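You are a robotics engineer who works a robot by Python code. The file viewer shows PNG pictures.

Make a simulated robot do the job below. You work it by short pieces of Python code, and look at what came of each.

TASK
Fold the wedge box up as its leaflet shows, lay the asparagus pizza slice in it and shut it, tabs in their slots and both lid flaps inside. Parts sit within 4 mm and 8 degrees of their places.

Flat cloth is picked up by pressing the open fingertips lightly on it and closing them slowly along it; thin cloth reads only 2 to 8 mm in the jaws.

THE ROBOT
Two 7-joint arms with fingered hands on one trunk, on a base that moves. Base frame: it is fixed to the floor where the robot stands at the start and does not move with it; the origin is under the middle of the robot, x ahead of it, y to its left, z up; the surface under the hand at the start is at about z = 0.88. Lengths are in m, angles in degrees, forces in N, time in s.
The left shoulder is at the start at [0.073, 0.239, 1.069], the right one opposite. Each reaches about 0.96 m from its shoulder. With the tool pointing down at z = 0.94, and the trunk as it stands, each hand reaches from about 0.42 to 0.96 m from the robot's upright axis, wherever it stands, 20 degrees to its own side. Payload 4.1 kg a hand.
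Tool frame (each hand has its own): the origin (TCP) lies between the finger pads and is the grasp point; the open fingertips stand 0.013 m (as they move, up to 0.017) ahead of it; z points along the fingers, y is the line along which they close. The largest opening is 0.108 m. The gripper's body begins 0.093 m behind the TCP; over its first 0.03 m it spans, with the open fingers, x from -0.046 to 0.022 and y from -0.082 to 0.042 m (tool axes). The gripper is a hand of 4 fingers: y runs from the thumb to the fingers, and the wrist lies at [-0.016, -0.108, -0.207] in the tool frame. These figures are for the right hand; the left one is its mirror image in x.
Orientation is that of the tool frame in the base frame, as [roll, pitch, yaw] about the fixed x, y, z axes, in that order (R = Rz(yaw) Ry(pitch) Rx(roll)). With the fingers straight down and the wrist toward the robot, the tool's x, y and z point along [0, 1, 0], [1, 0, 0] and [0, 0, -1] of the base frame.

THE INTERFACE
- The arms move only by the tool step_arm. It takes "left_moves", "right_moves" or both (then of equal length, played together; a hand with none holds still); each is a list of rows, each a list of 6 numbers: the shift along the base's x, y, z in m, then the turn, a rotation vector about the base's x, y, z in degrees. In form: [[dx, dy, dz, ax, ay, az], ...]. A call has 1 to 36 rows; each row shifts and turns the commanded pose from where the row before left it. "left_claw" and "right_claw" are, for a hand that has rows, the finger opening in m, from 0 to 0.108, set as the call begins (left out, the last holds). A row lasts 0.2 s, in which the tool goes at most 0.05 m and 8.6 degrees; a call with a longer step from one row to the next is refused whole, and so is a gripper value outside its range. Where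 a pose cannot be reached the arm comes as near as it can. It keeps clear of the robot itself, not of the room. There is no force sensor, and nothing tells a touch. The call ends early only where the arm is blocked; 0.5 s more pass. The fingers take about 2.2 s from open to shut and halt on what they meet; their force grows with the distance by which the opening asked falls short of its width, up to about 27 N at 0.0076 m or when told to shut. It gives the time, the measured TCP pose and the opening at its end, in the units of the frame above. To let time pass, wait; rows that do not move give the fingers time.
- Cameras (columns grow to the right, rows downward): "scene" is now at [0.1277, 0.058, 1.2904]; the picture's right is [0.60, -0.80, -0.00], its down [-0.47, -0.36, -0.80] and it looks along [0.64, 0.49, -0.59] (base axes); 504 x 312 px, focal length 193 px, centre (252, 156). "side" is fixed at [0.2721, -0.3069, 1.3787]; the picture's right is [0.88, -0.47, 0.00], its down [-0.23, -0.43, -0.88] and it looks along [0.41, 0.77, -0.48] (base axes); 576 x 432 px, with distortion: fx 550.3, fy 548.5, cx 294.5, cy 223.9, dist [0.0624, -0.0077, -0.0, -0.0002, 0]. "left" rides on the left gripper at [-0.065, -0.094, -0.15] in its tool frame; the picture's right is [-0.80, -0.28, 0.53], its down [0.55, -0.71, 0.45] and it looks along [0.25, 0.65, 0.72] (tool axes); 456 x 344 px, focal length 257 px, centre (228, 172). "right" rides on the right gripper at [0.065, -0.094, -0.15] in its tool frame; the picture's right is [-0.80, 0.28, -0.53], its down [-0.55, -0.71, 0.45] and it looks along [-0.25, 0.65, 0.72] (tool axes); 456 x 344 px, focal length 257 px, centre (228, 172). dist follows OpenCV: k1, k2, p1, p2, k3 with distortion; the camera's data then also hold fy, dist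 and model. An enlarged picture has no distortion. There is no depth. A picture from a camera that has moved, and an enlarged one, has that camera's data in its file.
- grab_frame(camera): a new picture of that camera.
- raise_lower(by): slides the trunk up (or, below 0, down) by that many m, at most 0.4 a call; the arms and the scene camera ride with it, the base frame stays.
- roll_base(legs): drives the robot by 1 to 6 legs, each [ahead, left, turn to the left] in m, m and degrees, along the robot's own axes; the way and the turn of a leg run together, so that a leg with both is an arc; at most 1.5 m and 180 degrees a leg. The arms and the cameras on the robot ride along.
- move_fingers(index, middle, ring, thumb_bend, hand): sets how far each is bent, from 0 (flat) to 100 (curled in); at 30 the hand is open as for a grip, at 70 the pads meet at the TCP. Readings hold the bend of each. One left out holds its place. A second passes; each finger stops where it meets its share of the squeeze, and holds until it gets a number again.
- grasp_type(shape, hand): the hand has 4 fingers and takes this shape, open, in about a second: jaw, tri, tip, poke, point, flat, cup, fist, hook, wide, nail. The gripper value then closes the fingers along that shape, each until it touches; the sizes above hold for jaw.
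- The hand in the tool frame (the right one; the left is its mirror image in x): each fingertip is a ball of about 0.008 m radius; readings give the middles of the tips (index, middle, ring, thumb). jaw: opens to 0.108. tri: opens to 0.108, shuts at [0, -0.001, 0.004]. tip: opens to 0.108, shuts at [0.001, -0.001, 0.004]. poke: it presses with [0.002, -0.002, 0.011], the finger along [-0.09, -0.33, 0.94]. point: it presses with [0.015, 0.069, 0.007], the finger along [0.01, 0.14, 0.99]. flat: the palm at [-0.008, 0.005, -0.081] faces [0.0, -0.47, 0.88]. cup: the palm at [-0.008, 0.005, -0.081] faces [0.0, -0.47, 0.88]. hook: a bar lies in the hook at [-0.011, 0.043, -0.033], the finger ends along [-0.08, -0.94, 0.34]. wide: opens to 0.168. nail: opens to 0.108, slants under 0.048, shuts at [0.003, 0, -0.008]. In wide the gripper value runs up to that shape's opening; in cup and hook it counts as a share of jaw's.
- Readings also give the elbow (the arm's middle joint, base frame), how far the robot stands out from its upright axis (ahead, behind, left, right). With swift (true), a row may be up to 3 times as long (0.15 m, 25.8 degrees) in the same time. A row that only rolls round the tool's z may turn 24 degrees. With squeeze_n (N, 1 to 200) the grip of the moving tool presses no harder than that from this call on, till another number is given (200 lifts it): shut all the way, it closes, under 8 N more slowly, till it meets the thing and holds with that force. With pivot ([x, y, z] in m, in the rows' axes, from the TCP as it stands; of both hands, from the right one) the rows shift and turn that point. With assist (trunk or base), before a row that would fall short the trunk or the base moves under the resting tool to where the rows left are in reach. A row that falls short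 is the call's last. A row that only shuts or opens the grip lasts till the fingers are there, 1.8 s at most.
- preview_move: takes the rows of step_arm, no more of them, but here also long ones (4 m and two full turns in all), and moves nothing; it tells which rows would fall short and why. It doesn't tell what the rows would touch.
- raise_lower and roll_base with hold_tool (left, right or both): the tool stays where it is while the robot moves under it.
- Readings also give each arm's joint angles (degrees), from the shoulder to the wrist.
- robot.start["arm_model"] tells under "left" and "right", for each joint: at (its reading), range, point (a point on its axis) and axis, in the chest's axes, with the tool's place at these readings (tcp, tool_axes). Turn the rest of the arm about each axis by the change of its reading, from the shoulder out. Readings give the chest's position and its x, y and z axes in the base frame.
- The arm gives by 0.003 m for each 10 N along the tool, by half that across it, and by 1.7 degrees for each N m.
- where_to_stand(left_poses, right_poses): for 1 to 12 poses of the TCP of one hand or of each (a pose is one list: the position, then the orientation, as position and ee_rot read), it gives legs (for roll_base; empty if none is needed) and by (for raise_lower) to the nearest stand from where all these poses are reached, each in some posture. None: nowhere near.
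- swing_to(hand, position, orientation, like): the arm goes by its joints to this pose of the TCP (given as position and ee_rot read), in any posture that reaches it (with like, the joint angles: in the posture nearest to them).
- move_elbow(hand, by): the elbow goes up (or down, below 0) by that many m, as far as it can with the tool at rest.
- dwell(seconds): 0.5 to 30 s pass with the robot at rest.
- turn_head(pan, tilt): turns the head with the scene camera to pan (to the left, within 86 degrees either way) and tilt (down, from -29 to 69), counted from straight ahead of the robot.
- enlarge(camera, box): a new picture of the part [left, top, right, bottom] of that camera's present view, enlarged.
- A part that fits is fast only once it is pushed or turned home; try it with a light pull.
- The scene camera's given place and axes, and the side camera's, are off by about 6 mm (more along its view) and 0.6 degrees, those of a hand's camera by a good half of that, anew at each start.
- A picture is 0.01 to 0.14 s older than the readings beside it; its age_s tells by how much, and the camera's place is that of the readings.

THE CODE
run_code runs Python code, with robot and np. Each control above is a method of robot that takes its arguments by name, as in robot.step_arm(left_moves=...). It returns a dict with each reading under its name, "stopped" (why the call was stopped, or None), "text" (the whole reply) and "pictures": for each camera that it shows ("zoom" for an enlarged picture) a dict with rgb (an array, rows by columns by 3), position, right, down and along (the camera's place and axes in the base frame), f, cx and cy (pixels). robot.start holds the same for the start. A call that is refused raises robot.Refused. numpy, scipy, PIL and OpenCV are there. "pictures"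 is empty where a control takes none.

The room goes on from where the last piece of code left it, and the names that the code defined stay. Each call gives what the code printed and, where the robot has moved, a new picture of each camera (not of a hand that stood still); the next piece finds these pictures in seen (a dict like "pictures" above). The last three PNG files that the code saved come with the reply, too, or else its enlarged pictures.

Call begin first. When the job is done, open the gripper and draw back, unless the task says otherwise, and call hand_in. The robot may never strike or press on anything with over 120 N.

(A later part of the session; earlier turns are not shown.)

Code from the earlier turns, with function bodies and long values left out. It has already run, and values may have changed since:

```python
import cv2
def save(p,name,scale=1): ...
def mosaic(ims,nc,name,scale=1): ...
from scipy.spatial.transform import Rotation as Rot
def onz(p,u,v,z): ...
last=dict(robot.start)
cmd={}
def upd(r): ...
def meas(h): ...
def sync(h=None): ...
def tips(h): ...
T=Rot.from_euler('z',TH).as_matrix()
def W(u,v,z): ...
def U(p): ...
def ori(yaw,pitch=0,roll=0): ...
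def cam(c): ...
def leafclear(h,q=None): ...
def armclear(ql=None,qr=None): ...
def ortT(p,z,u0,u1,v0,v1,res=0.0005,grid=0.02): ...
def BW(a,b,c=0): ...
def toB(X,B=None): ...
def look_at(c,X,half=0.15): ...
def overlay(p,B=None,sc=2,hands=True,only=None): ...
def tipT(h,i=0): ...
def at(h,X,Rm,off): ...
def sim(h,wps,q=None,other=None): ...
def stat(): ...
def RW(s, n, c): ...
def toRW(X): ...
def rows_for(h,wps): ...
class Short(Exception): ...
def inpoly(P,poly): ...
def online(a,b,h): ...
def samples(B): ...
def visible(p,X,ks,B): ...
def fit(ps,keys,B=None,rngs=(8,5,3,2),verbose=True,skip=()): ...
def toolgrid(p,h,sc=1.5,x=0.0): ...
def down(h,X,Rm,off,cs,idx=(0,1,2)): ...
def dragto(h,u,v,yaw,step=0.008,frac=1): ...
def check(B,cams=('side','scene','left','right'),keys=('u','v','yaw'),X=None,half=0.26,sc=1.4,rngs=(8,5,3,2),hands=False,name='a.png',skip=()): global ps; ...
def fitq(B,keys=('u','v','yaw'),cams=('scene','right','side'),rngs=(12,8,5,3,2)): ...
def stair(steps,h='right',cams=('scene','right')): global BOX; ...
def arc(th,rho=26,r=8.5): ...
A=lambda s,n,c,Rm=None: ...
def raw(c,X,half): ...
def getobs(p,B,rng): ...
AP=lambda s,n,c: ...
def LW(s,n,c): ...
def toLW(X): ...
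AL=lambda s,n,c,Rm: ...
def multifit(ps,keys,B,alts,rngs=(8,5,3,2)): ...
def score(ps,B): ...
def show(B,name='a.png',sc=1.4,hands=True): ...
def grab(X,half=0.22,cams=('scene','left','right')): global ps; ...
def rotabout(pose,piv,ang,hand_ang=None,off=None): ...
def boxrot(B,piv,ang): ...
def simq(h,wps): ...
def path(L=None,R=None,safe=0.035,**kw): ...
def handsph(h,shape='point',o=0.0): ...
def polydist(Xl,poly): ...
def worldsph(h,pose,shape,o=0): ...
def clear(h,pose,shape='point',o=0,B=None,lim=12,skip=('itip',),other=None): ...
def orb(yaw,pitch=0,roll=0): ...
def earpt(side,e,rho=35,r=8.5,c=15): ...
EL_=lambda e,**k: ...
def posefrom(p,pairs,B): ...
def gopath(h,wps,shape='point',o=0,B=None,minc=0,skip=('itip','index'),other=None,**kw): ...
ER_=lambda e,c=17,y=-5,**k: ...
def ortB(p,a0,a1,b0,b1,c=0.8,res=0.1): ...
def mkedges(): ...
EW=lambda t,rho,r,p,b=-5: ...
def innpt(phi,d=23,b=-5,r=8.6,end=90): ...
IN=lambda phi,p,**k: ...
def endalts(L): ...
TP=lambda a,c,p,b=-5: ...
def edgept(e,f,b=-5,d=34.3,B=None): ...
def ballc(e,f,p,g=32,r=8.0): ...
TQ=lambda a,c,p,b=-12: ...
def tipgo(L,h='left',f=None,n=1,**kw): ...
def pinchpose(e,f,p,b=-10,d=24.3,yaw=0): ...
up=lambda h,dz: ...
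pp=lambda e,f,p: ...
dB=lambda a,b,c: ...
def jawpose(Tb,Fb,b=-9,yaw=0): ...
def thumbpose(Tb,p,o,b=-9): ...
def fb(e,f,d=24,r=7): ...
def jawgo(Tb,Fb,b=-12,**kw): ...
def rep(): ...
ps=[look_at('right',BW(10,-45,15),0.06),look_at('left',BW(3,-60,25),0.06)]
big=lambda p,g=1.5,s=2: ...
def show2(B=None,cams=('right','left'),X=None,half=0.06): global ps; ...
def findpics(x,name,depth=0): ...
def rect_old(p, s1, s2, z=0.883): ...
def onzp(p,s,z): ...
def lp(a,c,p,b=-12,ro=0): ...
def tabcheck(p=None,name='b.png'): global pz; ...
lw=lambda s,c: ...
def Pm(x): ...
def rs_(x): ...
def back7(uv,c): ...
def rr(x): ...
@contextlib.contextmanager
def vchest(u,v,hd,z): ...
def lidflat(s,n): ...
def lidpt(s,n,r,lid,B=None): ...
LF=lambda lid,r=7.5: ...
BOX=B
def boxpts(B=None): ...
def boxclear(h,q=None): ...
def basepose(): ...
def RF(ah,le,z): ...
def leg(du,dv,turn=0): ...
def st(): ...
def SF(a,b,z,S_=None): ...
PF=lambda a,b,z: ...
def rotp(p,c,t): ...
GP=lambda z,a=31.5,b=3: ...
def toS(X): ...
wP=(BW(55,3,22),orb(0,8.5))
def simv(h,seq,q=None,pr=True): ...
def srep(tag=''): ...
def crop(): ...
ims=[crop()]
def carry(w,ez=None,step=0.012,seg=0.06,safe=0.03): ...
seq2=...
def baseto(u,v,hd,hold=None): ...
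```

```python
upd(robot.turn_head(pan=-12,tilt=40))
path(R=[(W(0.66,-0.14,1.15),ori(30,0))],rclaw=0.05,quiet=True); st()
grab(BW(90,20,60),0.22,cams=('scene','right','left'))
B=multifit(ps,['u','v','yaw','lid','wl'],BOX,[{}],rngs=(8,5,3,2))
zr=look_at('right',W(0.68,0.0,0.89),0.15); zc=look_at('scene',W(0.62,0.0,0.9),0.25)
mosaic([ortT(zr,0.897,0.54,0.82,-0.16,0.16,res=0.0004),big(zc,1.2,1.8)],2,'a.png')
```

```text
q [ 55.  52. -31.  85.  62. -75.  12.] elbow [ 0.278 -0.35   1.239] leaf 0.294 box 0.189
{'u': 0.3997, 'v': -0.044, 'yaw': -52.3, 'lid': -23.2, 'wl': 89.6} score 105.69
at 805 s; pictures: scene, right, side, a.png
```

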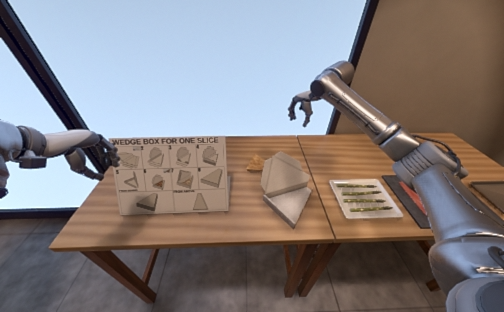

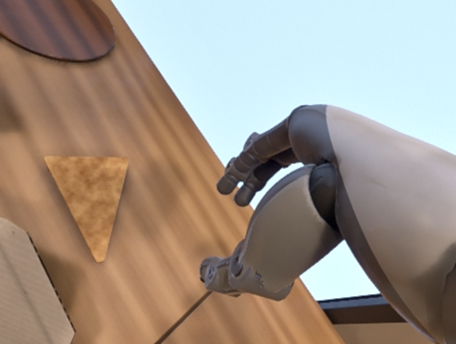

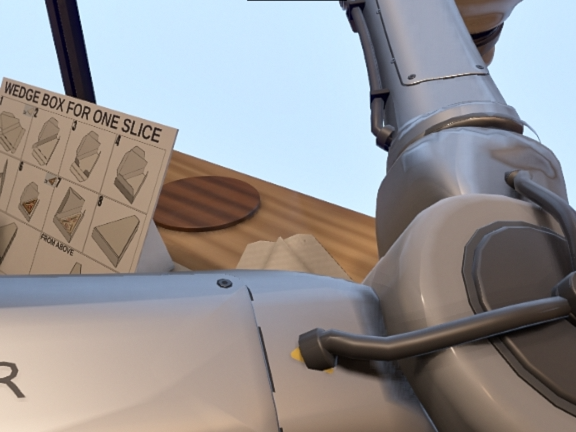

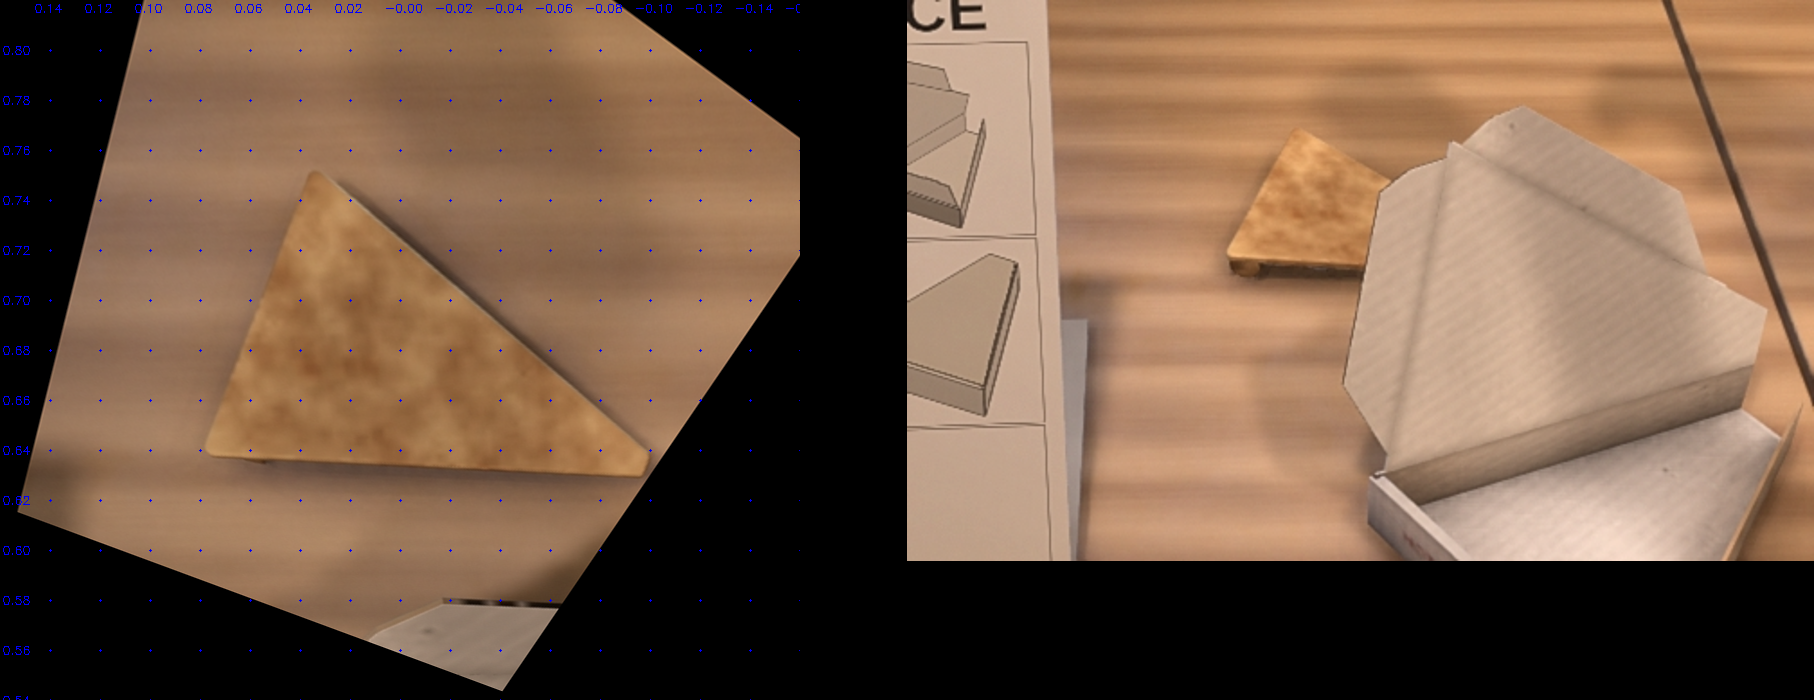

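```python
BOX=B; BP=boxpts()
path(R=[(W(0.62,-0.25,1.15),ori(30,0))],quiet=True)
oth=('right',cmd['right'],'tri',0.05)
w=[(W(0.30,0.15,1.13),ori(-35,5)),lp(-10,120,5,-20),lp(3,60,0,-20),lp(3,18,0,-20)]
sim('left',w)
gopath('left',w,shape='jaw',o=0.028,B=BOX,skip=(),other=oth)
path(L=[cmd['left']],lclaw=0.0,squeeze_n=16,quiet=True); upd(robot.dwell(seconds=0.6)); rep()
path(L=[up('left',0.001)],quiet=True)
B=dragto('left',0.347,-0.037,-12)
path(L=[up('left',-0.001)],quiet=True)
path(L=[cmd['left']],lclaw=0.028,quiet=True); upd(robot.dwell(seconds=0.5))
path(L=[up('left',0.07),(W(0.27,0.02,1.10),ori(-15,5)),(W(0.27,0.25,1.12),ori(-15,5))],quiet=True)
BOX=B; grab(BW(80,0,40),0.22,cams=('scene','left','right'))
B=multifit(ps,['u','v','yaw','lid'],BOX,[{},{'yaw':-17}],rngs=(8,5,3,2)); BOX=B; BP=boxpts(); show(B,'a.png',1.1); stat()
```

```text
sim left [ 38.  -2. -57.  89.  25. -70.  12.] err 0.8 leaf 0.143 arms 0.239
closest {'end': ('ttip', 10), 'sp': ('ttip', 10), 'inn': ('itip', 11), 'floor': ('itip', 9), 'table': ('itip', 11)}
left at [0.3783 0.0941 0.9029] err mm [-0.  -1.4 -0.3] deg [ 0.1  0.3 -0. ] open 0.0276 elbow [0.0178, 0.3679, 1.0731]
0.0014 thumb [-7.4 18. ] idx [10.4 15.8] mid [10.1 16.7] ring [ 7.9 21.8] R [293.1  82.8 262.3]
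left at [0.3402 0.0812 0.9038] err mm [-0.7 -0.1 -0.4] deg [-0.1 -0.1 -0.2] open 0.0006 elbow [-0.003, 0.3125, 1.0344]
Traceback (most recent call last):
  File "code150", line 12, in <module>
    path(L=[up('left',0.07),(W(0.27,0.02,1.10),ori(-15,5)),(W(0.27,0.25,1.12),ori(-15,5))],quiet=True)
    ~~~~^^^^^^^^^^^^^^^^^^^^^^^^^^^^^^^^^^^^^^^^^^^^^^^^^^^^^^^^^^^^^^^^^^^^^^^^^^^^^^^^^^^^^^^^^^^^^^
  File "code58", line 19, in path
    return _path2(L=L,R=R,**kw)
  File "code19", line 18, in path
    if not t.startswith('every row is in reach'): raise Short(t)
                                                  ^^^^^^^^^^^^^^
Short: left hand would fall short: row 3 (row 3: joint 3, 4 at its end (1 is at the shoulder); short by 0.102 m and 0.0 degrees; another posture of the arm reaches the last pose; with assist the robot looks for a place from which the rows are in reach)
left fingertips at the last pose, as now bent (base frame): [[0.175, 0.331, 1.117], [0.173, 0.348, 1.118], [0.17, 0.366, 1.122], [0.129, 0.333, 1.115]]
at 822 s; pictures: scene, right, left, side
```

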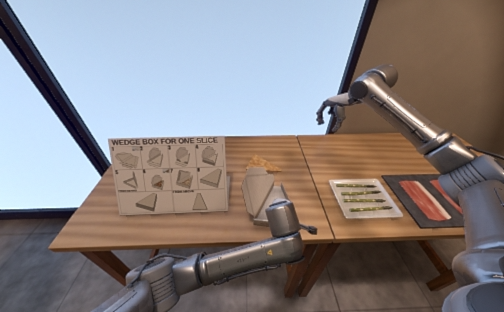

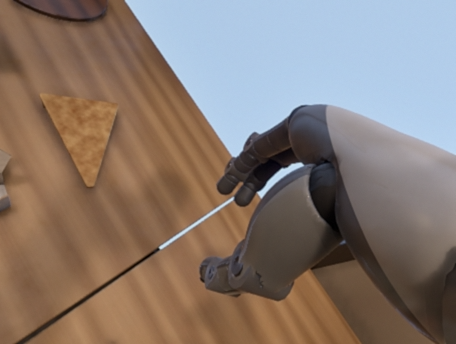

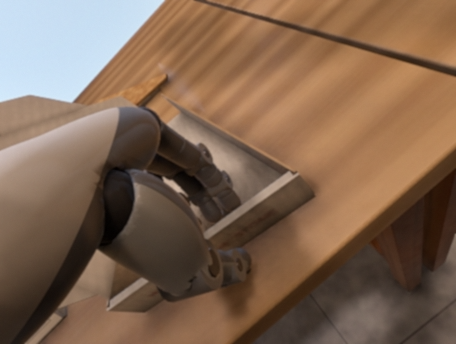

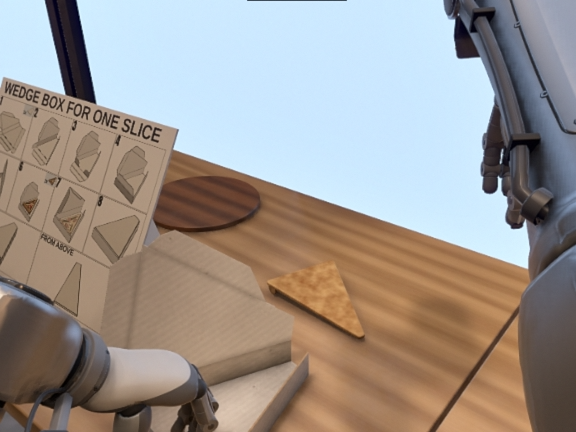

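```python
import inspect
BOX=dict(B)
print(U(cmd['left'][0]), last['left_joint angles'], last['left_elbow'])
path(L=[up('left',0.07)],step=0.015)
print(U(RF(0.54,0.18,1.15)))
simv('left',[(None,(RF(0.54,0.12,1.12),cmd['left'][1]),None),(None,(RF(0.56,0.28,1.22),cmd['left'][1]),None)])
```

```text
[ 0.3458 -0.0572  0.9032] [40.0, -1.2, -72.7, 94.9, 3.5, -86.8, 66.2] [-0.003, 0.3125, 1.0344]
left at [0.3407 0.0808 0.9738] err mm [-0.2 -0.5  0.6] deg [-0.1 -0.  -0.2] open 0.0276 elbow [0.0254, 0.3232, 1.062]
[0.329  0.3371 1.15  ]
[-0.17  0.06 10.3   1.33] [0.34 0.28 1.12] [  40.   37.  -34.  137.   39. -104.   48.] err 0.0 leaf 0.141 box 0.131 elb [0.09 0.54 1.11] 
[-0.17  0.06 10.3   1.33] [0.33 0.44 1.22] [  38.   52.   -6.  133.   65. -104.   34.] err 0.0 leaf 0.181 box 0.37 elb [0.04 0.62 1.18]
at 823 s; pictures: scene, left, side
```

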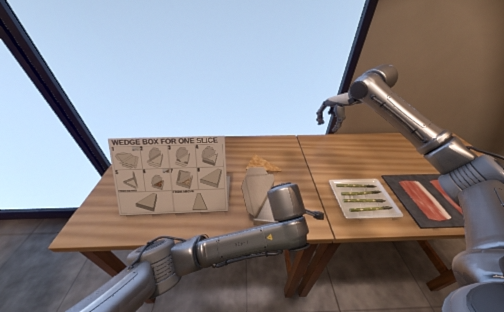

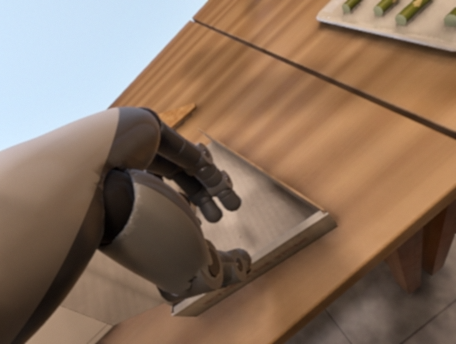

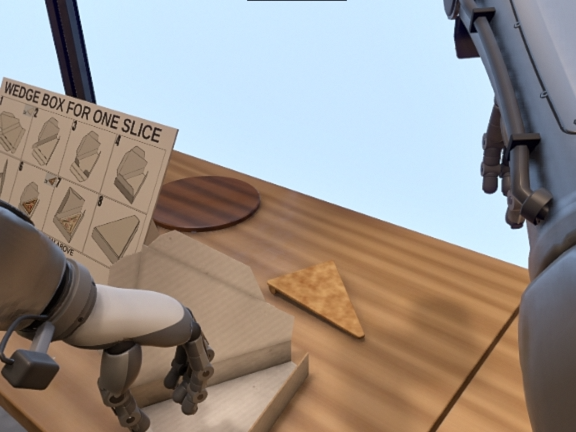

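```python
path(L=[up('left',0.07),(RF(0.52,0.12,1.14),cmd['left'][1]),(RF(0.52,0.30,1.22),cmd['left'][1])],step=0.04)
stat()
grab(BW(90,20,20),0.24,cams=('scene','side','right'))
BOX=multifit(ps,['u','v','yaw','lid'],BOX,[{},{'yaw':-17}]); BP=boxpts(); show(BOX)
```

```text
left at [0.0887 0.5272 1.2225] err mm [-1.7 -0.7  2.5] deg [0.1 0.  0.1] open 0.0276 elbow [-0.2872, 0.6033, 1.2252]
leaf L/R 0.261 0.384 arms 0.346
{'u': 0.3421, 'v': -0.0339, 'yaw': -8.6, 'lid': -23.6} score 198.65
at 827 s; pictures: scene, left, side, a.png
```

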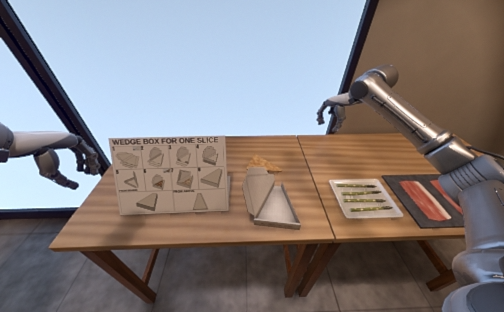

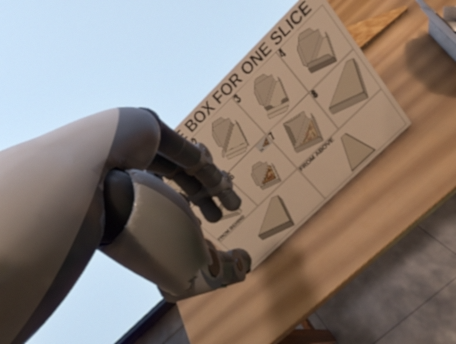

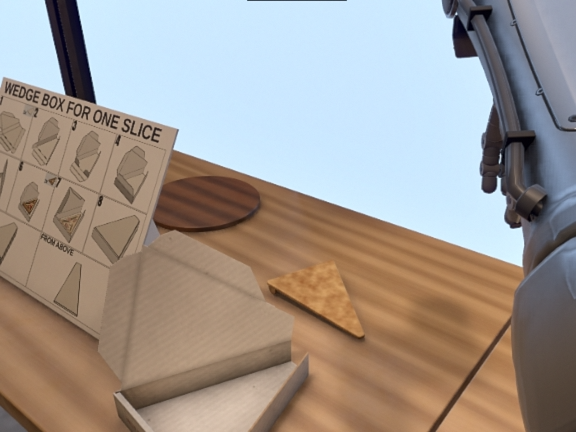

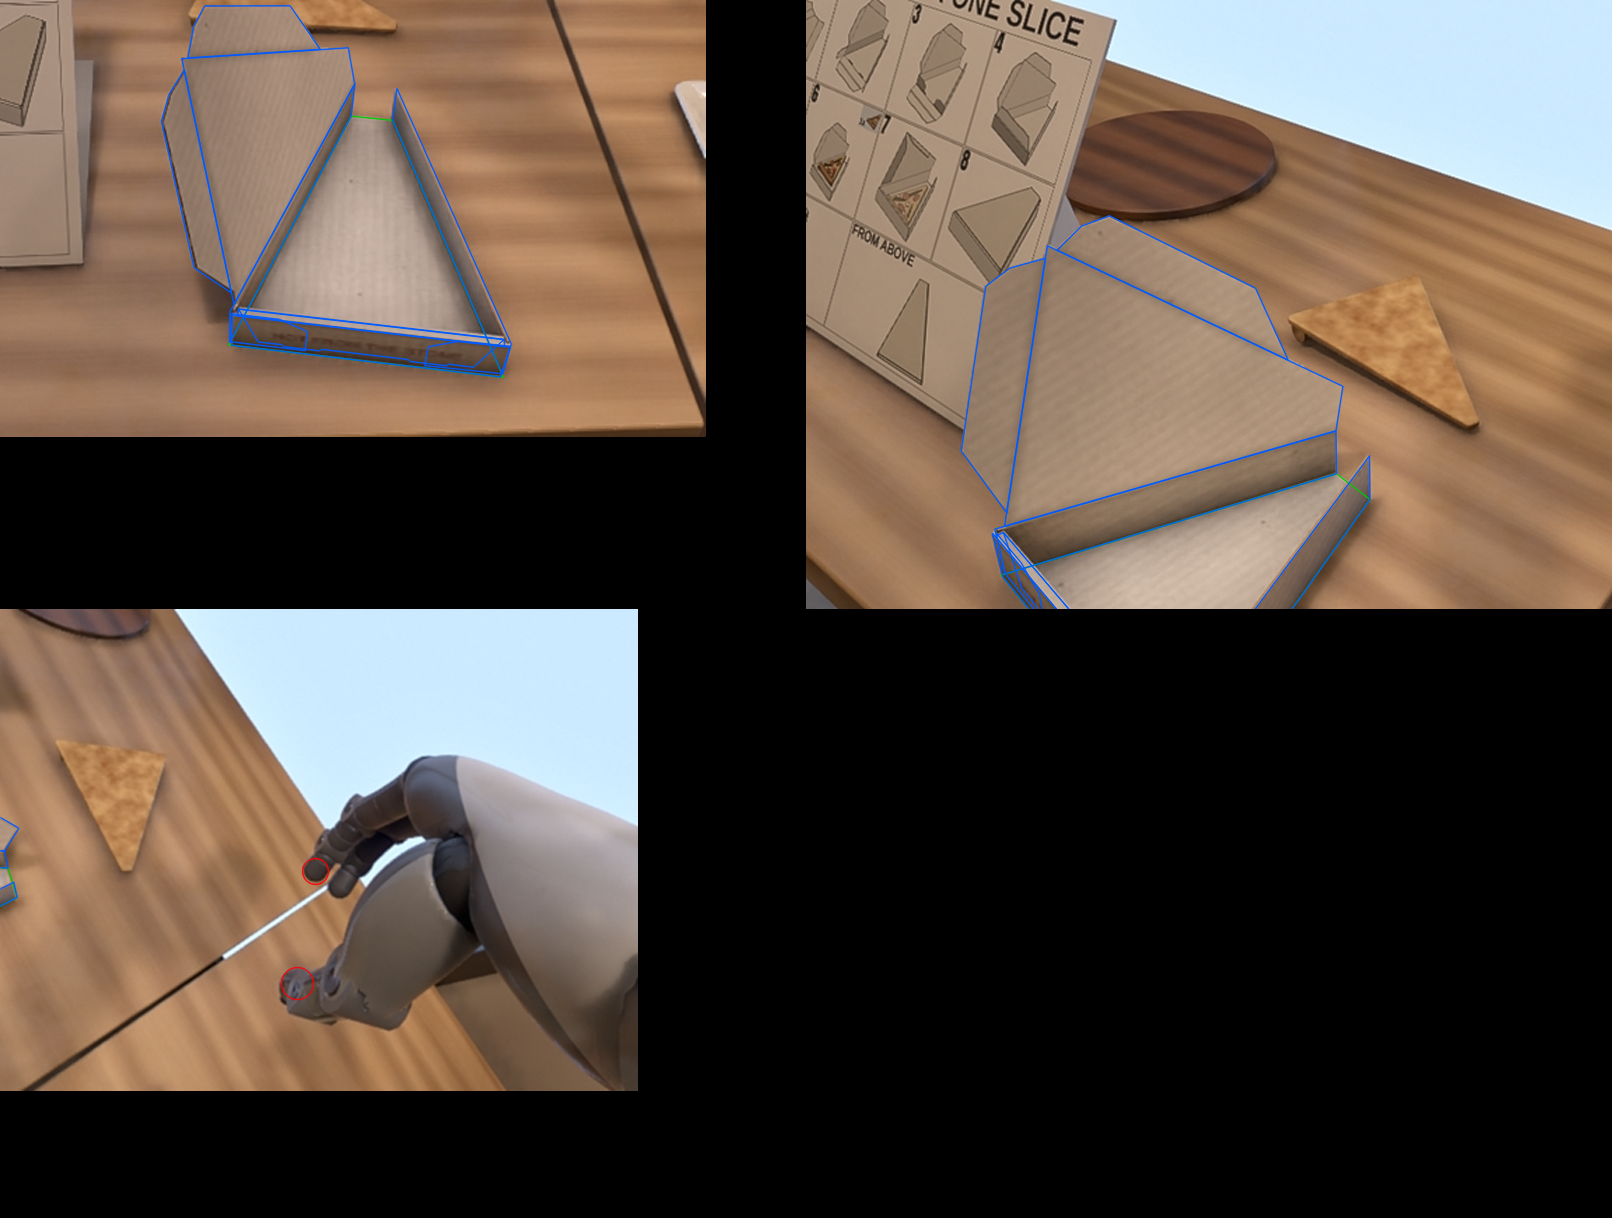

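```python
SLp=dict(u=0.6955,v=0.056,yaw=-112)
print(last['right_joint angles'], last['chest position'], basepose())
for b in [(-0.17,0.063,10.3,1.335),(-0.12,0.063,10.3,1.335),(-0.12,0.0,10.3,1.335),(-0.12,0.10,0,1.335)]:
    print('base',b)
    simv('right',[(b,(W(0.62,-0.15,1.05),ori(50,-10)),None),(b,(SF(5,0,0.90),ori(68,-10)),None),(b,(SF(130,0,0.90),ori(68,-10)),None),(b,(SF(130,0,1.0),ori(30,0)),None),
      (b,(W(0.633,-0.098,0.96),ori(-22)),None),(b,(W(0.633,-0.098,0.895),ori(-22)),None),(b,(W(0.62,-0.19,0.905),ori(45)),None),(b,(W(0.60,-0.21,0.905),ori(90)),None),(b,(W(0.31,-0.21,0.905),ori(90)),None)])
```

```text
[44.7, 63.2, -22.6, 91.1, 70.5, -73.7, 5.8] [-0.1733, -0.0035, 1.3251] (np.float64(-0.17009359103789956), np.float64(0.06347354006065657), 10.3)
base (-0.17, 0.063, 10.3, 1.335)
[-0.17  0.06 10.3   1.34] [ 0.62 -0.15  1.05] [ 51.  50. -34.  79.  72. -76. -12.] err 0.0 leaf 0.258 box 0.186 elb [ 0.27 -0.34  1.22] 
[-0.17  0.06 10.3   1.34] [0.7  0.07 0.9 ] [ 71.  14. -61.  21.  91. -50. -47.] err 3.38 leaf 0.087 box 0.038 elb [ 0.32 -0.07  1.23] 
[-0.17  0.06 10.3   1.34] [ 0.66 -0.04  0.9 ] [ 73.  16. -61.   4. 103. -62. -68.] err 2.25 leaf 0.1 box 0.04 elb [ 0.33 -0.08  1.25] 
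[-0.17  0.06 10.3   1.34] [ 0.66 -0.04  1.  ] [  81.   18. -126.    4.  162.  -59.  -30.] err 6.53 leaf 0.167 box 0.094 elb [ 0.33 -0.09  1.27] 
[-0.17  0.06 10.3   1.34] [ 0.63 -0.1   0.96] [  76.   10. -145.    4.  136.  -62.   47.] err 8.83 leaf 0.136 box 0.119 elb [ 0.31 -0.06  1.22] 
[-0.17  0.06 10.3   1.34] [ 0.63 -0.1   0.9 ] [  70.    9. -145.    4.  132.  -53.   52.] err 8.07 leaf 0.121 box 0.069 elb [ 0.3  -0.06  1.18] 
[-0.17  0.06 10.3   1.34] [ 0.62 -0.19  0.9 ] [  68.   31. -104.    4.  162.  -62.  -68.] err 8.24 leaf 0.145 box 0.095 elb [ 0.32 -0.19  1.23] 
[-0.17  0.06 10.3   1.34] [ 0.6  -0.21  0.9 ] [  68.   32. -103.    4.  162.  -81. -107.] err 3.78 leaf 0.308 box 0.123 elb [ 0.32 -0.2   1.23] 
[-0.17  0.06 10.3   1.34] [ 0.31 -0.21  0.9 ] [  53.   35.  -93.    4.  162. -111. -114.] err 16.76 leaf 0.313 box 0.114 elb [ 0.28 -0.25  1.16] 
base (-0.12, 0.063, 10.3, 1.335)
[-0.12  0.06 10.3   1.34] [ 0.62 -0.15  1.05] [ 44.  55. -33.  93.  71. -77.  -5.] err 0.0 leaf 0.258 box 0.186 elb [ 0.29 -0.38  1.21] 
[-0.12  0.06 10.3   1.34] [0.7  0.07 0.9 ] [ 70.  14. -57.  21.  88. -57. -47.] err 0.16 leaf 0.092 box 0.073 elb [ 0.37 -0.07  1.23] 
[-0.12  0.06 10.3   1.34] [ 0.66 -0.04  0.9 ] [ 55.  40. -58.  66.  82. -58. -29.] err 0.0 leaf 0.114 box 0.059 elb [ 0.34 -0.27  1.2 ] 
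[-0.12  0.06 10.3   1.34] [ 0.66 -0.04  1.  ] [ 47.  48. -49.  93.  48. -60.  30.] err 0.0 leaf 0.155 box 0.084 elb [ 0.31 -0.33  1.18] 
[-0.12  0.06 10.3   1.34] [ 0.63 -0.1   0.96] [ 39.  39. -45.  94.  19. -87.  79.] err 0.0 leaf 0.113 box 0.076 elb [ 0.28 -0.31  1.12] 
[-0.12  0.06 10.3   1.34] [ 0.63 -0.1   0.9 ] [ 36.  37. -48.  87.  15. -80.  81.] err 0.0 leaf 0.113 box 0.024 elb [ 0.27 -0.3   1.1 ] 
[-0.12  0.06 10.3   1.34] [ 0.62 -0.19  0.9 ] [ 39.  62. -55.  88.  74. -38.  -5.] err 0.0 leaf 0.14 box 0.026 elb [ 0.26 -0.42  1.21] 
[-0.12  0.06 10.3   1.34] [ 0.6  -0.21  0.9 ] [ 45.  55. -46.  67. 106. -69. -75.] err 0.0 leaf 0.304 box 0.122 elb [ 0.29 -0.38  1.2 ] 
[-0.12  0.06 10.3   1.34] [ 0.31 -0.21  0.9 ] [ 10.  86. -46. 129.  92. -36. -49.] err 0.0 leaf 0.306 box 0.076 elb [ 0.11 -0.52  1.29] 
base (-0.12, 0.0, 10.3, 1.335)
[-0.12  0.   10.3   1.34] [ 0.62 -0.15  1.05] [ 48.  49. -36.  94.  67. -77.   1.] err 0.0 leaf 0.258 box 0.186 elb [ 0.31 -0.41  1.2 ] 
[-0.12  0.   10.3   1.34] [0.7  0.07 0.9 ] [ 72.   9. -64.  21.  90. -52. -41.] err 1.24 leaf 0.092 box 0.06 elb [ 0.36 -0.1   1.23] 
[-0.12  0.   10.3   1.34] [ 0.66 -0.04  0.9 ] [  76.   11. -121.    4.  162.  -63.  -64.] err 2.76 leaf 0.114 box 0.062 elb [ 0.36 -0.12  1.23] 
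[-0.12  0.   10.3   1.34] [ 0.66 -0.04  1.  ] [  83.   12. -130.    4.  162.  -63.  -22.] err 9.34 leaf 0.168 box 0.111 elb [ 0.37 -0.11  1.27] 
[-0.12  0.   10.3   1.34] [ 0.63 -0.1   0.96] [  77.    3. -145.    4.  131.  -70.   55.] err 11.27 leaf 0.125 box 0.114 elb [ 0.35 -0.08  1.22] 
[-0.12  0.   10.3   1.34] [ 0.63 -0.1   0.9 ] [  71.    1. -145.    4.  126.  -62.   60.] err 10.32 leaf 0.119 box 0.063 elb [ 0.33 -0.08  1.18] 
[-0.12  0.   10.3   1.34] [ 0.62 -0.19  0.9 ] [  69.   26. -106.    4.  162.  -67.  -63.] err 11.26 leaf 0.139 box 0.089 elb [ 0.37 -0.22  1.22] 
[-0.12  0.   10.3   1.34] [ 0.6  -0.21  0.9 ] [  68.   28. -103.    4.  162.  -86. -103.] err 7.57 leaf 0.319 box 0.141 elb [ 0.37 -0.23  1.22] 
[-0.12  0.   10.3   1.34] [ 0.31 -0.21  0.9 ] [  52.   28.  -92.    4.  162. -112. -110.] err 20.68 leaf 0.321 box 0.115 elb [ 0.33 -0.27  1.13] 
base (-0.12, 0.1, 0, 1.335)
[-0.12  0.1   0.    1.34] [ 0.62 -0.15  1.05] [ 54.  43. -38.  82.  71. -78. -13.] err 0.0 leaf 0.258 box 0.186 elb [ 0.27 -0.34  1.21] 
[-0.12  0.1   0.    1.34] [0.7  0.07 0.9 ] [ 73.   6. -63.  21.  91. -52. -49.] err 2.54 leaf 0.089 box 0.046 elb [ 0.33 -0.07  1.23] 
[-0.12  0.1   0.    1.34] [ 0.66 -0.04  0.9 ] [  77.    8. -121.    4.  162.  -62.  -71.] err 1.46 leaf 0.105 box 0.048 elb [ 0.33 -0.08  1.23] 
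[-0.12  0.1   0.    1.34] [ 0.66 -0.04  1.  ] [  83.   10. -125.    4.  162.  -61.  -32.] err 7.2 leaf 0.173 box 0.098 elb [ 0.35 -0.08  1.27] 
[-0.12  0.1   0.    1.34] [ 0.63 -0.1   0.96] [  79.    2. -145.    4.  135.  -63.   45.] err 9.59 leaf 0.141 box 0.12 elb [ 0.33 -0.05  1.23] 
[-0.12  0.1   0.    1.34] [ 0.63 -0.1   0.9 ] [  72.    1. -145.    4.  130.  -54.   49.] err 8.84 leaf 0.128 box 0.071 elb [ 0.31 -0.05  1.19] 
[-0.12  0.1   0.    1.34] [ 0.62 -0.19  0.9 ] [  71.   23. -106.    4.  162.  -64.  -70.] err 8.88 leaf 0.151 box 0.098 elb [ 0.33 -0.18  1.23] 
[-0.12  0.1   0.    1.34] [ 0.6  -0.21  0.9 ] [  71.   25. -106.    4.  162.  -83. -108.] err 4.08 leaf 0.309 box 0.125 elb [ 0.33 -0.19  1.23] 
[-0.12  0.1   0.    1.34] [ 0.31 -0.21  0.9 ] [  56.   29.  -98.    4.  162. -112. -116.] err 16.81 leaf 0.314 box 0.116 elb [ 0.29 -0.24  1.15]
at 827 s; pictures: none, as the robot has not moved
```

```python
b=(-0.08,0.063,10.3,1.325)
simv('right',[(b,(W(0.68,-0.15,1.10),ori(50,-10)),None),(b,(SF(5,0,0.96),ori(68,-10)),None),(b,(SF(5,0,0.90),ori(68,-10)),None),(b,(SF(130,0,0.90),ori(68,-10)),None),(b,(SF(130,0,1.0),ori(30,0)),None),
      (b,(W(0.633,-0.098,0.96),ori(-22)),None),(b,(W(0.633,-0.098,0.895),ori(-22)),None),(b,(W(0.62,-0.19,0.905),ori(45)),None),(b,(W(0.60,-0.21,0.905),ori(90)),None),(b,(W(0.31,-0.21,0.905),ori(90)),None)])
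with vchest(*b): print('left leaf',leafclear('left'))
baseto(-0.08,0.063,10.3)
```

```text
[-0.08  0.06 10.3   1.32] [ 0.68 -0.15  1.1 ] [ 51.  55. -32.  90.  74. -82.  -6.] err 0.0 leaf 0.284 box 0.25 elb [ 0.35 -0.37  1.23] 
[-0.08  0.06 10.3   1.32] [0.7  0.07 0.96] [ 59.  27. -46.  64.  68. -70. -21.] err 0.0 leaf 0.095 box 0.113 elb [ 0.4  -0.19  1.18] 
[-0.08  0.06 10.3   1.32] [0.7  0.07 0.9 ] [ 57.  24. -47.  57.  67. -64. -26.] err 0.0 leaf 0.092 box 0.074 elb [ 0.39 -0.17  1.16] 
[-0.08  0.06 10.3   1.32] [ 0.66 -0.04  0.9 ] [ 45.  39. -43.  80.  68. -67. -23.] err 0.0 leaf 0.114 box 0.059 elb [ 0.35 -0.29  1.14] 
[-0.08  0.06 10.3   1.32] [ 0.66 -0.04  1.  ] [ 37.  41. -33. 101.  40. -73.  25.] err 0.0 leaf 0.155 box 0.084 elb [ 0.32 -0.32  1.11] 
[-0.08  0.06 10.3   1.32] [ 0.63 -0.1   0.96] [ 30.  31. -31. 101.   8. -96.  68.] err 0.0 leaf 0.113 box 0.076 elb [ 0.28 -0.28  1.05] 
[-0.08  0.06 10.3   1.32] [ 0.63 -0.1   0.9 ] [ 27.  29. -34.  94.   4. -87.  70.] err 0.0 leaf 0.113 box 0.024 elb [ 0.26 -0.27  1.04] 
[-0.08  0.06 10.3   1.32] [ 0.62 -0.19  0.9 ] [ 25.  58. -35.  97.  64. -50.  -4.] err 0.0 leaf 0.14 box 0.026 elb [ 0.25 -0.43  1.15] 
[-0.08  0.06 10.3   1.32] [ 0.6  -0.21  0.9 ] [ 34.  56. -33.  81.  98. -72. -67.] err 0.0 leaf 0.304 box 0.122 elb [ 0.29 -0.41  1.17] 
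[-0.08  0.06 10.3   1.32] [ 0.31 -0.21  0.9 ] [-11.  80. -23. 135.  86. -45. -47.] err 0.0 leaf 0.306 box 0.076 elb [ 0.09 -0.53  1.24] 
left leaf 0.19758162538825977
None [-0.078  0.063  9.9  ] tool moved [83. 37. -0.] 0.0503 left leaf 0.194 arms 0.346
q [ 45.  63. -23.  91.  70. -74.   6.] elbow [ 0.312 -0.424  1.244] leaf 0.393 box 0.36
at 829 s; pictures: scene, right, left, side
```

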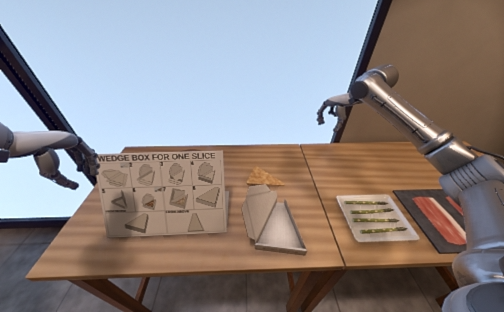

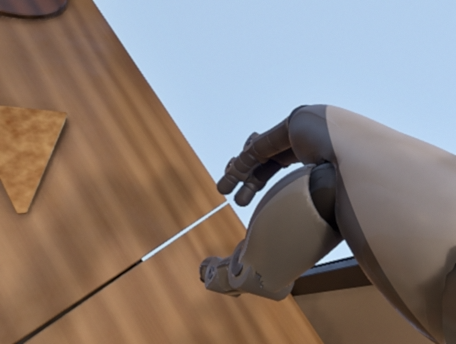

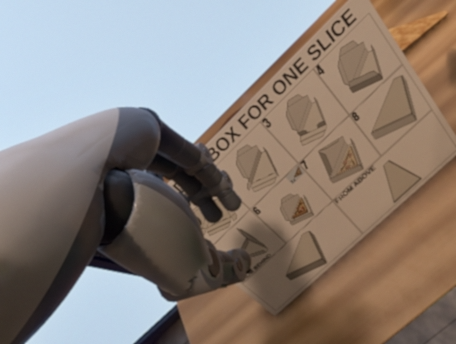

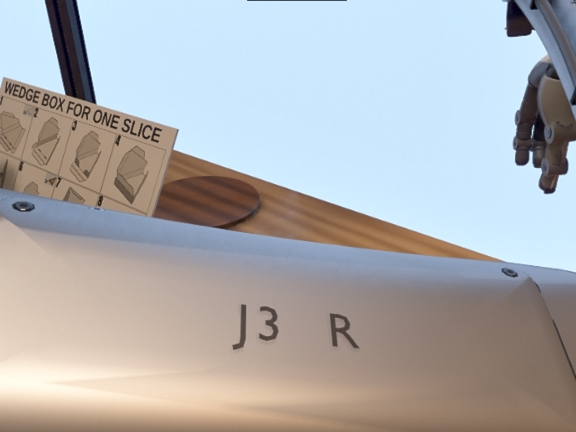

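```python
upd(robot.grasp_type(shape='jaw',hand='right')); sync('right')
Rp=ori(68,-15)
path(R=[(W(0.70,-0.10,1.08),ori(55,-10)),(SF(35,0,0.975),Rp)],step=0.035,rclaw=0.07)
st(); 
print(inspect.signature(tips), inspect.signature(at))
Tp=np.array(tips('right')); p,Rm=meas('right')
print(((Tp-p)@Rm).round(4))
def toS2(X,S_=None):
    S_=S_ or SLp; x=U(np.array(X)); t=np.radians(S_['yaw']); d=x[:2]-[S_['u'],S_['v']]
    return np.array([22+1000*(d[0]*np.cos(t)+d[1]*np.sin(t)),1000*(-d[0]*np.sin(t)+d[1]*np.cos(t)),1000*(x[2]-0.881)])
print([toS2(t).round(1) for t in Tp])
```

```text
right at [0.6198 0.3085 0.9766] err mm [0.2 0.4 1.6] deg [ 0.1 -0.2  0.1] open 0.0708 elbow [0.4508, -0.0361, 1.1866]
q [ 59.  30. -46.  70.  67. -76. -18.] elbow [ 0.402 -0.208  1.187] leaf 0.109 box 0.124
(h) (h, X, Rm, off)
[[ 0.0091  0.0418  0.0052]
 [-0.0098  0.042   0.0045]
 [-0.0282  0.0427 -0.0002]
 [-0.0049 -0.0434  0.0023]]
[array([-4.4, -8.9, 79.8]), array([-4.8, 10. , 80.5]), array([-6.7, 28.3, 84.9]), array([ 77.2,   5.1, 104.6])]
at 833 s; pictures: scene, right, side
```

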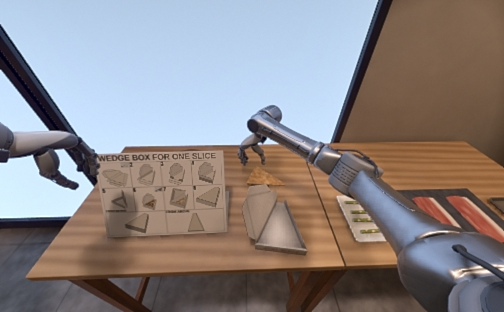

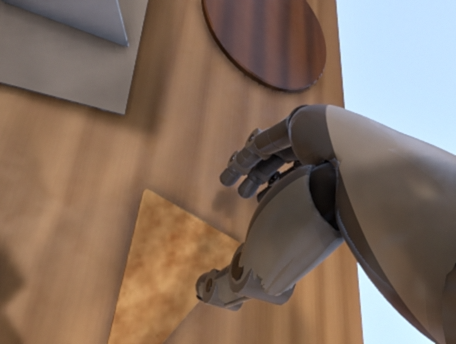

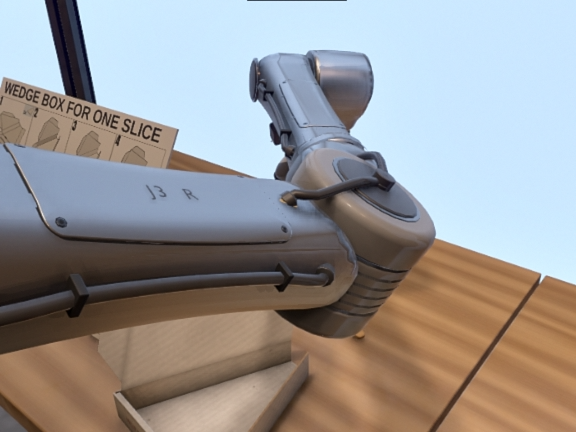

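```python
p=seen['right']; print(toS2(onz(p,146,189,0.903)).round(1))
path(R=[(SF(38,-6,0.912),Rp)],step=0.015)
print([toS2(t).round(1) for t in tips('right')])
path(R=[(SF(105,-6,0.912),Rp)],step=0.008)
st()
```

```text
[ 24.7 -56.9  22. ]
right at [0.6142 0.3053 0.9133] err mm [0.5 0.2 1.3] deg [ 0.2 -0.2  0.1] open 0.0708 elbow [0.4346, -0.037, 1.1573]
[array([ -1.3, -14.6,  16.6]), array([-1.7,  4.3, 17.3]), array([-3.6, 22.7, 21.7]), array([80.3, -0.5, 41.2])]
right at [0.614  0.2379 0.9121] err mm [-0.6 -0.2  0.1] deg [ 0.2 -0.2  0.1] open 0.0712 elbow [0.4405, -0.1063, 1.1493]
q [ 49.  36. -46.  79.  66. -72. -19.] elbow [ 0.365 -0.269  1.149] leaf 0.132 box 0.072
at 837 s; pictures: scene, right, side
```

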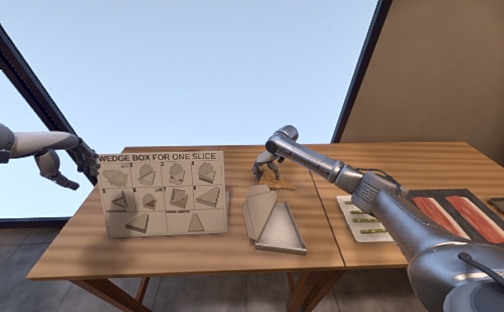

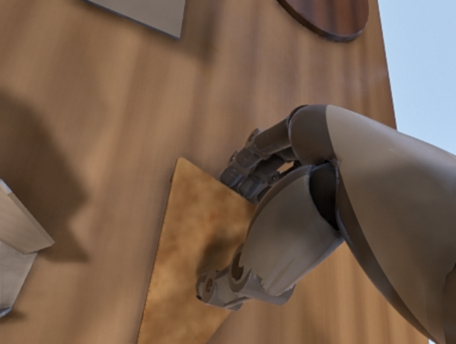

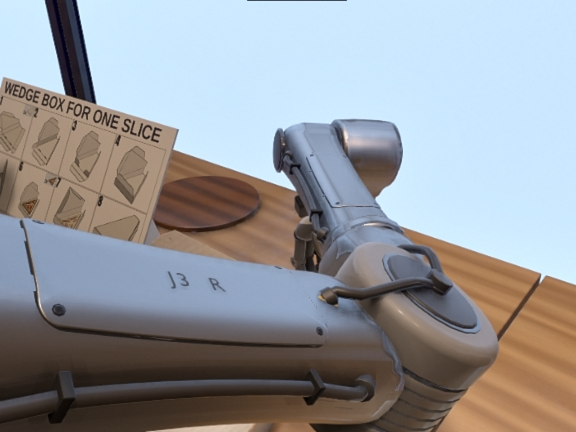

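```python
def arcpush(h,ref,hd,dist,dyaw,n=6,step=0.008):
    """move hand rigidly so that ref (base point) runs along an arc starting at heading hd"""
    p,Rm=cmd[h]; X=np.array(ref,float); wps=[]; off=p-X
    for i in range(n):
        t=np.radians(hd+dyaw*(i+0.5)/n); X=X+T@np.array([np.cos(t),np.sin(t),0])*dist/n
        Rz=Rot.from_euler('z',dyaw*(i+1)/n,degrees=True).as_matrix(); wps.append((X+Rz@off,Rz@Rm))
    return wps
ref=SF(22+50+40,0,0.9)
wps=arcpush('right',ref,-112,0.075,17)
simv('right',[(None,w,None) for w in wps[-1:]])
path(R=wps,step=0.008,astep=2)
p,Rm=cmd['right']
path(R=[(p+T@[0,0.008,0],Rm),(p+T@[0,0.008,0.06],Rm),(W(0.66,-0.10,1.04),ori(20,0))],step=0.025)
st()
```

```text
[-0.08  0.06  9.9   1.33] [ 0.64 -0.09  0.91] [ 46.  43. -44.  80.  76. -75. -42.] err 0.0 leaf 0.152 box 0.075 elb [ 0.35 -0.32  1.16] 
right at [0.6253 0.1627 0.9134] err mm [0.4 0.5 1.4] deg [ 0.2 -0.  -0.1] open 0.0716 elbow [0.4471, -0.1595, 1.1592]
right at [0.6476 0.1645 1.0406] err mm [0.4 0.9 0.6] deg [ 0.1 -0.  -0.1] open 0.0716 elbow [0.4304, -0.2168, 1.1451]
q [ 38.  49. -32. 106.  42. -76.  36.] elbow [ 0.313 -0.367  1.145] leaf 0.197 box 0.167
at 844 s; pictures: scene, right, side
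```

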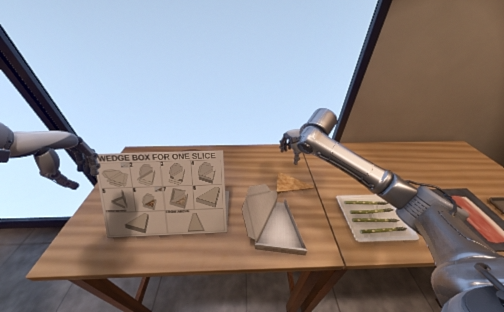

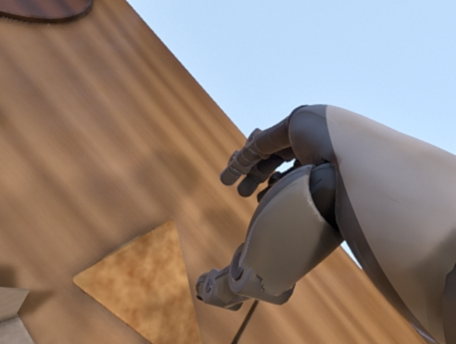

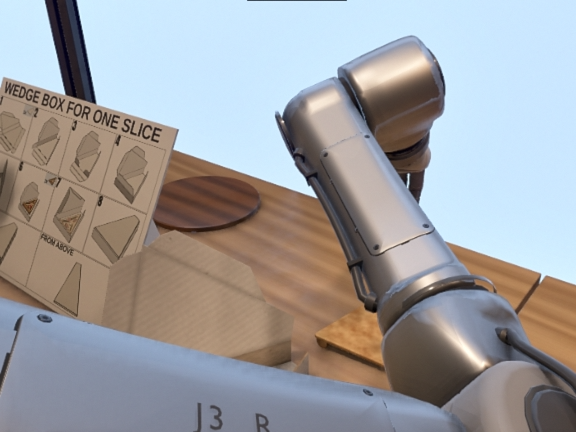

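```python
upd(robot.grasp_type(shape='tri',hand='right')); sync('right')
path(R=[(W(0.64,-0.20,1.05),ori(10,0))],step=0.03,rclaw=0.108)
pr=cam('right')
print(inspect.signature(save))
save(ortT(pr,0.897,0.54,0.76,-0.26,0.0,res=0.0003),'a.png')
Tp=np.array(tips('right')); p,Rm=meas('right'); print(((Tp-p)@Rm).round(4))
```

```text
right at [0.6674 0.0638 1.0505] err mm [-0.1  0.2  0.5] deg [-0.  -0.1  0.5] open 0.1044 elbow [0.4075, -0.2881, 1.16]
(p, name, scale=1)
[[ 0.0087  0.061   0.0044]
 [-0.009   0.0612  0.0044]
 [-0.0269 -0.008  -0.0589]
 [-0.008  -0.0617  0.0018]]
at 846 s; pictures: scene, right, side, a.png
```

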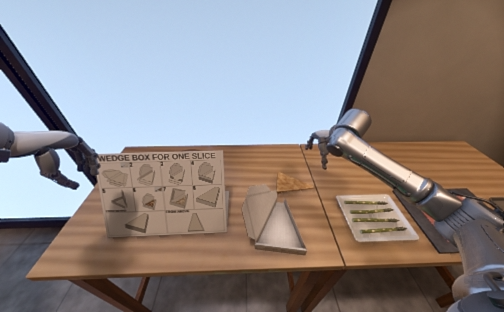

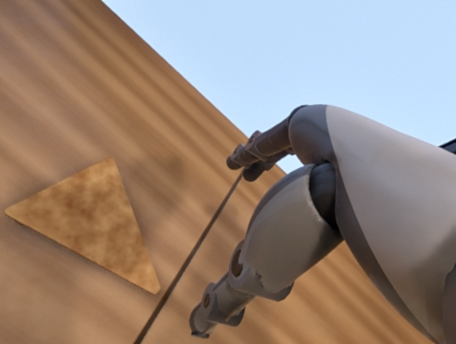

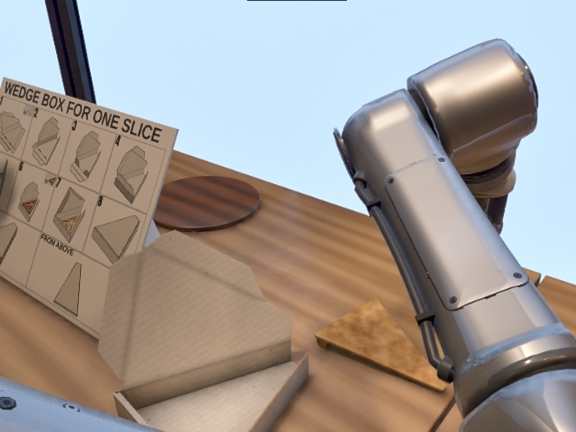

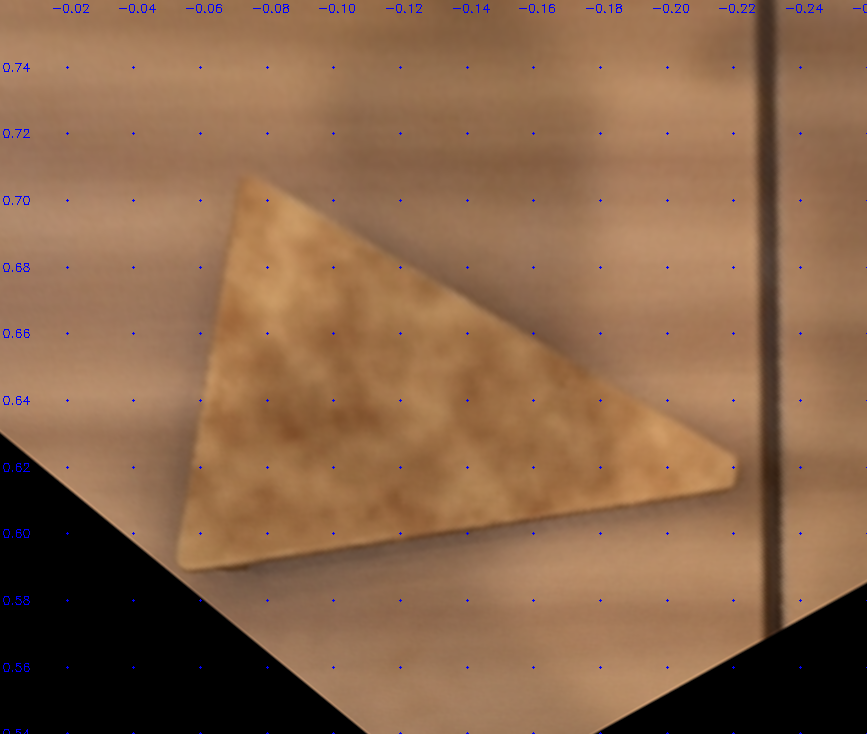

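```python
def reproj(pcam,u,v,z0,z1):
    X=W(u,v,z0); c=np.array(pcam['position']); return U(c+(X-c)*(z1-c[2])/(z0-c[2]))
c1=reproj(pr,0.7075,-0.0725,0.897,0.903); c2=reproj(pr,0.5885,-0.0525,0.897,0.903); tp=reproj(pr,0.6185,-0.2212,0.897,0.890)
m=(c1+c2)/2; print(c1.round(4),c2.round(4),tp.round(4),np.linalg.norm(c1-c2),np.linalg.norm(tp-m))
hd=np.degrees(np.arctan2(*(tp-m)[1::-1])); hd2=np.degrees(np.arctan2(*(c1-c2)[1::-1]))-90; print(hd,hd2)
psd=seen['side']; print(U(onz(psd,316,335,0.903)).round(4),U(onz(psd,377,299,0.903)).round(4),U(onz(psd,445,386,0.890)).round(4))
SLp=dict(u=m[0],v=m[1],yaw=(hd+hd2)/2); print(SLp,U(SF(68,0,0.9)))
Rs=ori(SLp['yaw']+90)
simv('right',[(None,(SF(68,0,0.96),Rs),None),(None,(SF(68,0,0.898),Rs),None),(None,(W(0.64,-0.15,0.91),ori(45)),None),(None,(W(0.62,-0.20,0.91),ori(90)),None),(None,(W(0.33,-0.21,0.91),ori(90)),None)])
```

```text
[ 0.7041 -0.0741  0.903 ] [ 0.5874 -0.0545  0.903 ] [ 0.6204 -0.2228  0.89  ] 0.11827948414236271 0.16102400702140396
-99.07911783005468 -99.54038180484264
[ 0.5857 -0.0564  0.903 ] [ 0.7033 -0.077   0.903 ] [ 0.6221 -0.2214  0.89  ]
{'u': np.float64(0.6457591544951309), 'v': np.float64(-0.06429020458311246), 'yaw': np.float64(-99.30974981744866)} [ 0.6383 -0.1097  0.9   ]
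[-0.08  0.06  9.9   1.33] [ 0.64 -0.11  0.96] [ 31.  40. -36. 104.  18. -85.  63.] err 0.0 leaf 0.142 box 0.079 elb [ 0.28 -0.33  1.08] 
[-0.08  0.06  9.9   1.33] [ 0.64 -0.11  0.9 ] [ 28.  37. -39.  97.  13. -78.  64.] err 0.0 leaf 0.143 box 0.03 elb [ 0.27 -0.32  1.06] 
[-0.08  0.06  9.9   1.33] [ 0.64 -0.15  0.91] [ 33.  56. -43.  95.  62. -48.   1.] err 0.0 leaf 0.164 box 0.042 elb [ 0.28 -0.41  1.16] 
[-0.08  0.06  9.9   1.33] [ 0.62 -0.2   0.91] [ 39.  55. -38.  76. 100. -71. -68.] err 0.0 leaf 0.274 box 0.123 elb [ 0.31 -0.39  1.18] 
[-0.08  0.06  9.9   1.33] [ 0.33 -0.21  0.91] [ -2.  84. -31. 133.  89. -42. -47.] err 0.0 leaf 0.298 box 0.079 elb [ 0.12 -0.53  1.27]
at 846 s; pictures: none, as the robot has not moved
```

```python
SLp=dict(u=0.6452,v=-0.065,yaw=-99.5)
Rs=ori(SLp['yaw']+90,1.2,4.0)
path(R=[(SF(66,0,0.97),Rs)],step=0.03)
path(R=[(SF(66,0,0.925),Rs)],step=0.012)
print([toS2(t).round(1) for t in tips('right')]); st()
```

```text
right at [0.6284 0.1461 0.9704] err mm [-1.7 -1.2  0.4] deg [-0.6 -0.2  0.2] open 0.1044 elbow [0.3825, -0.2067, 1.078]
right at [0.6283 0.1456 0.9251] err mm [-1.8 -1.7  0.1] deg [-0.4 -0.1  0.2] open 0.1044 elbow [0.3723, -0.2062, 1.0657]
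[array([58. , 58.9, 41.5]), array([75.7, 59.2, 40.4]), array([ 97.8, -11.2, 101. ]), array([ 75.3, -63.7,  40.5])]
q [ 26.  39. -36. 102.  15. -78.  65.] elbow [ 0.263 -0.334  1.066] leaf 0.151 box 0.055
at 849 s; pictures: scene, right, side
```

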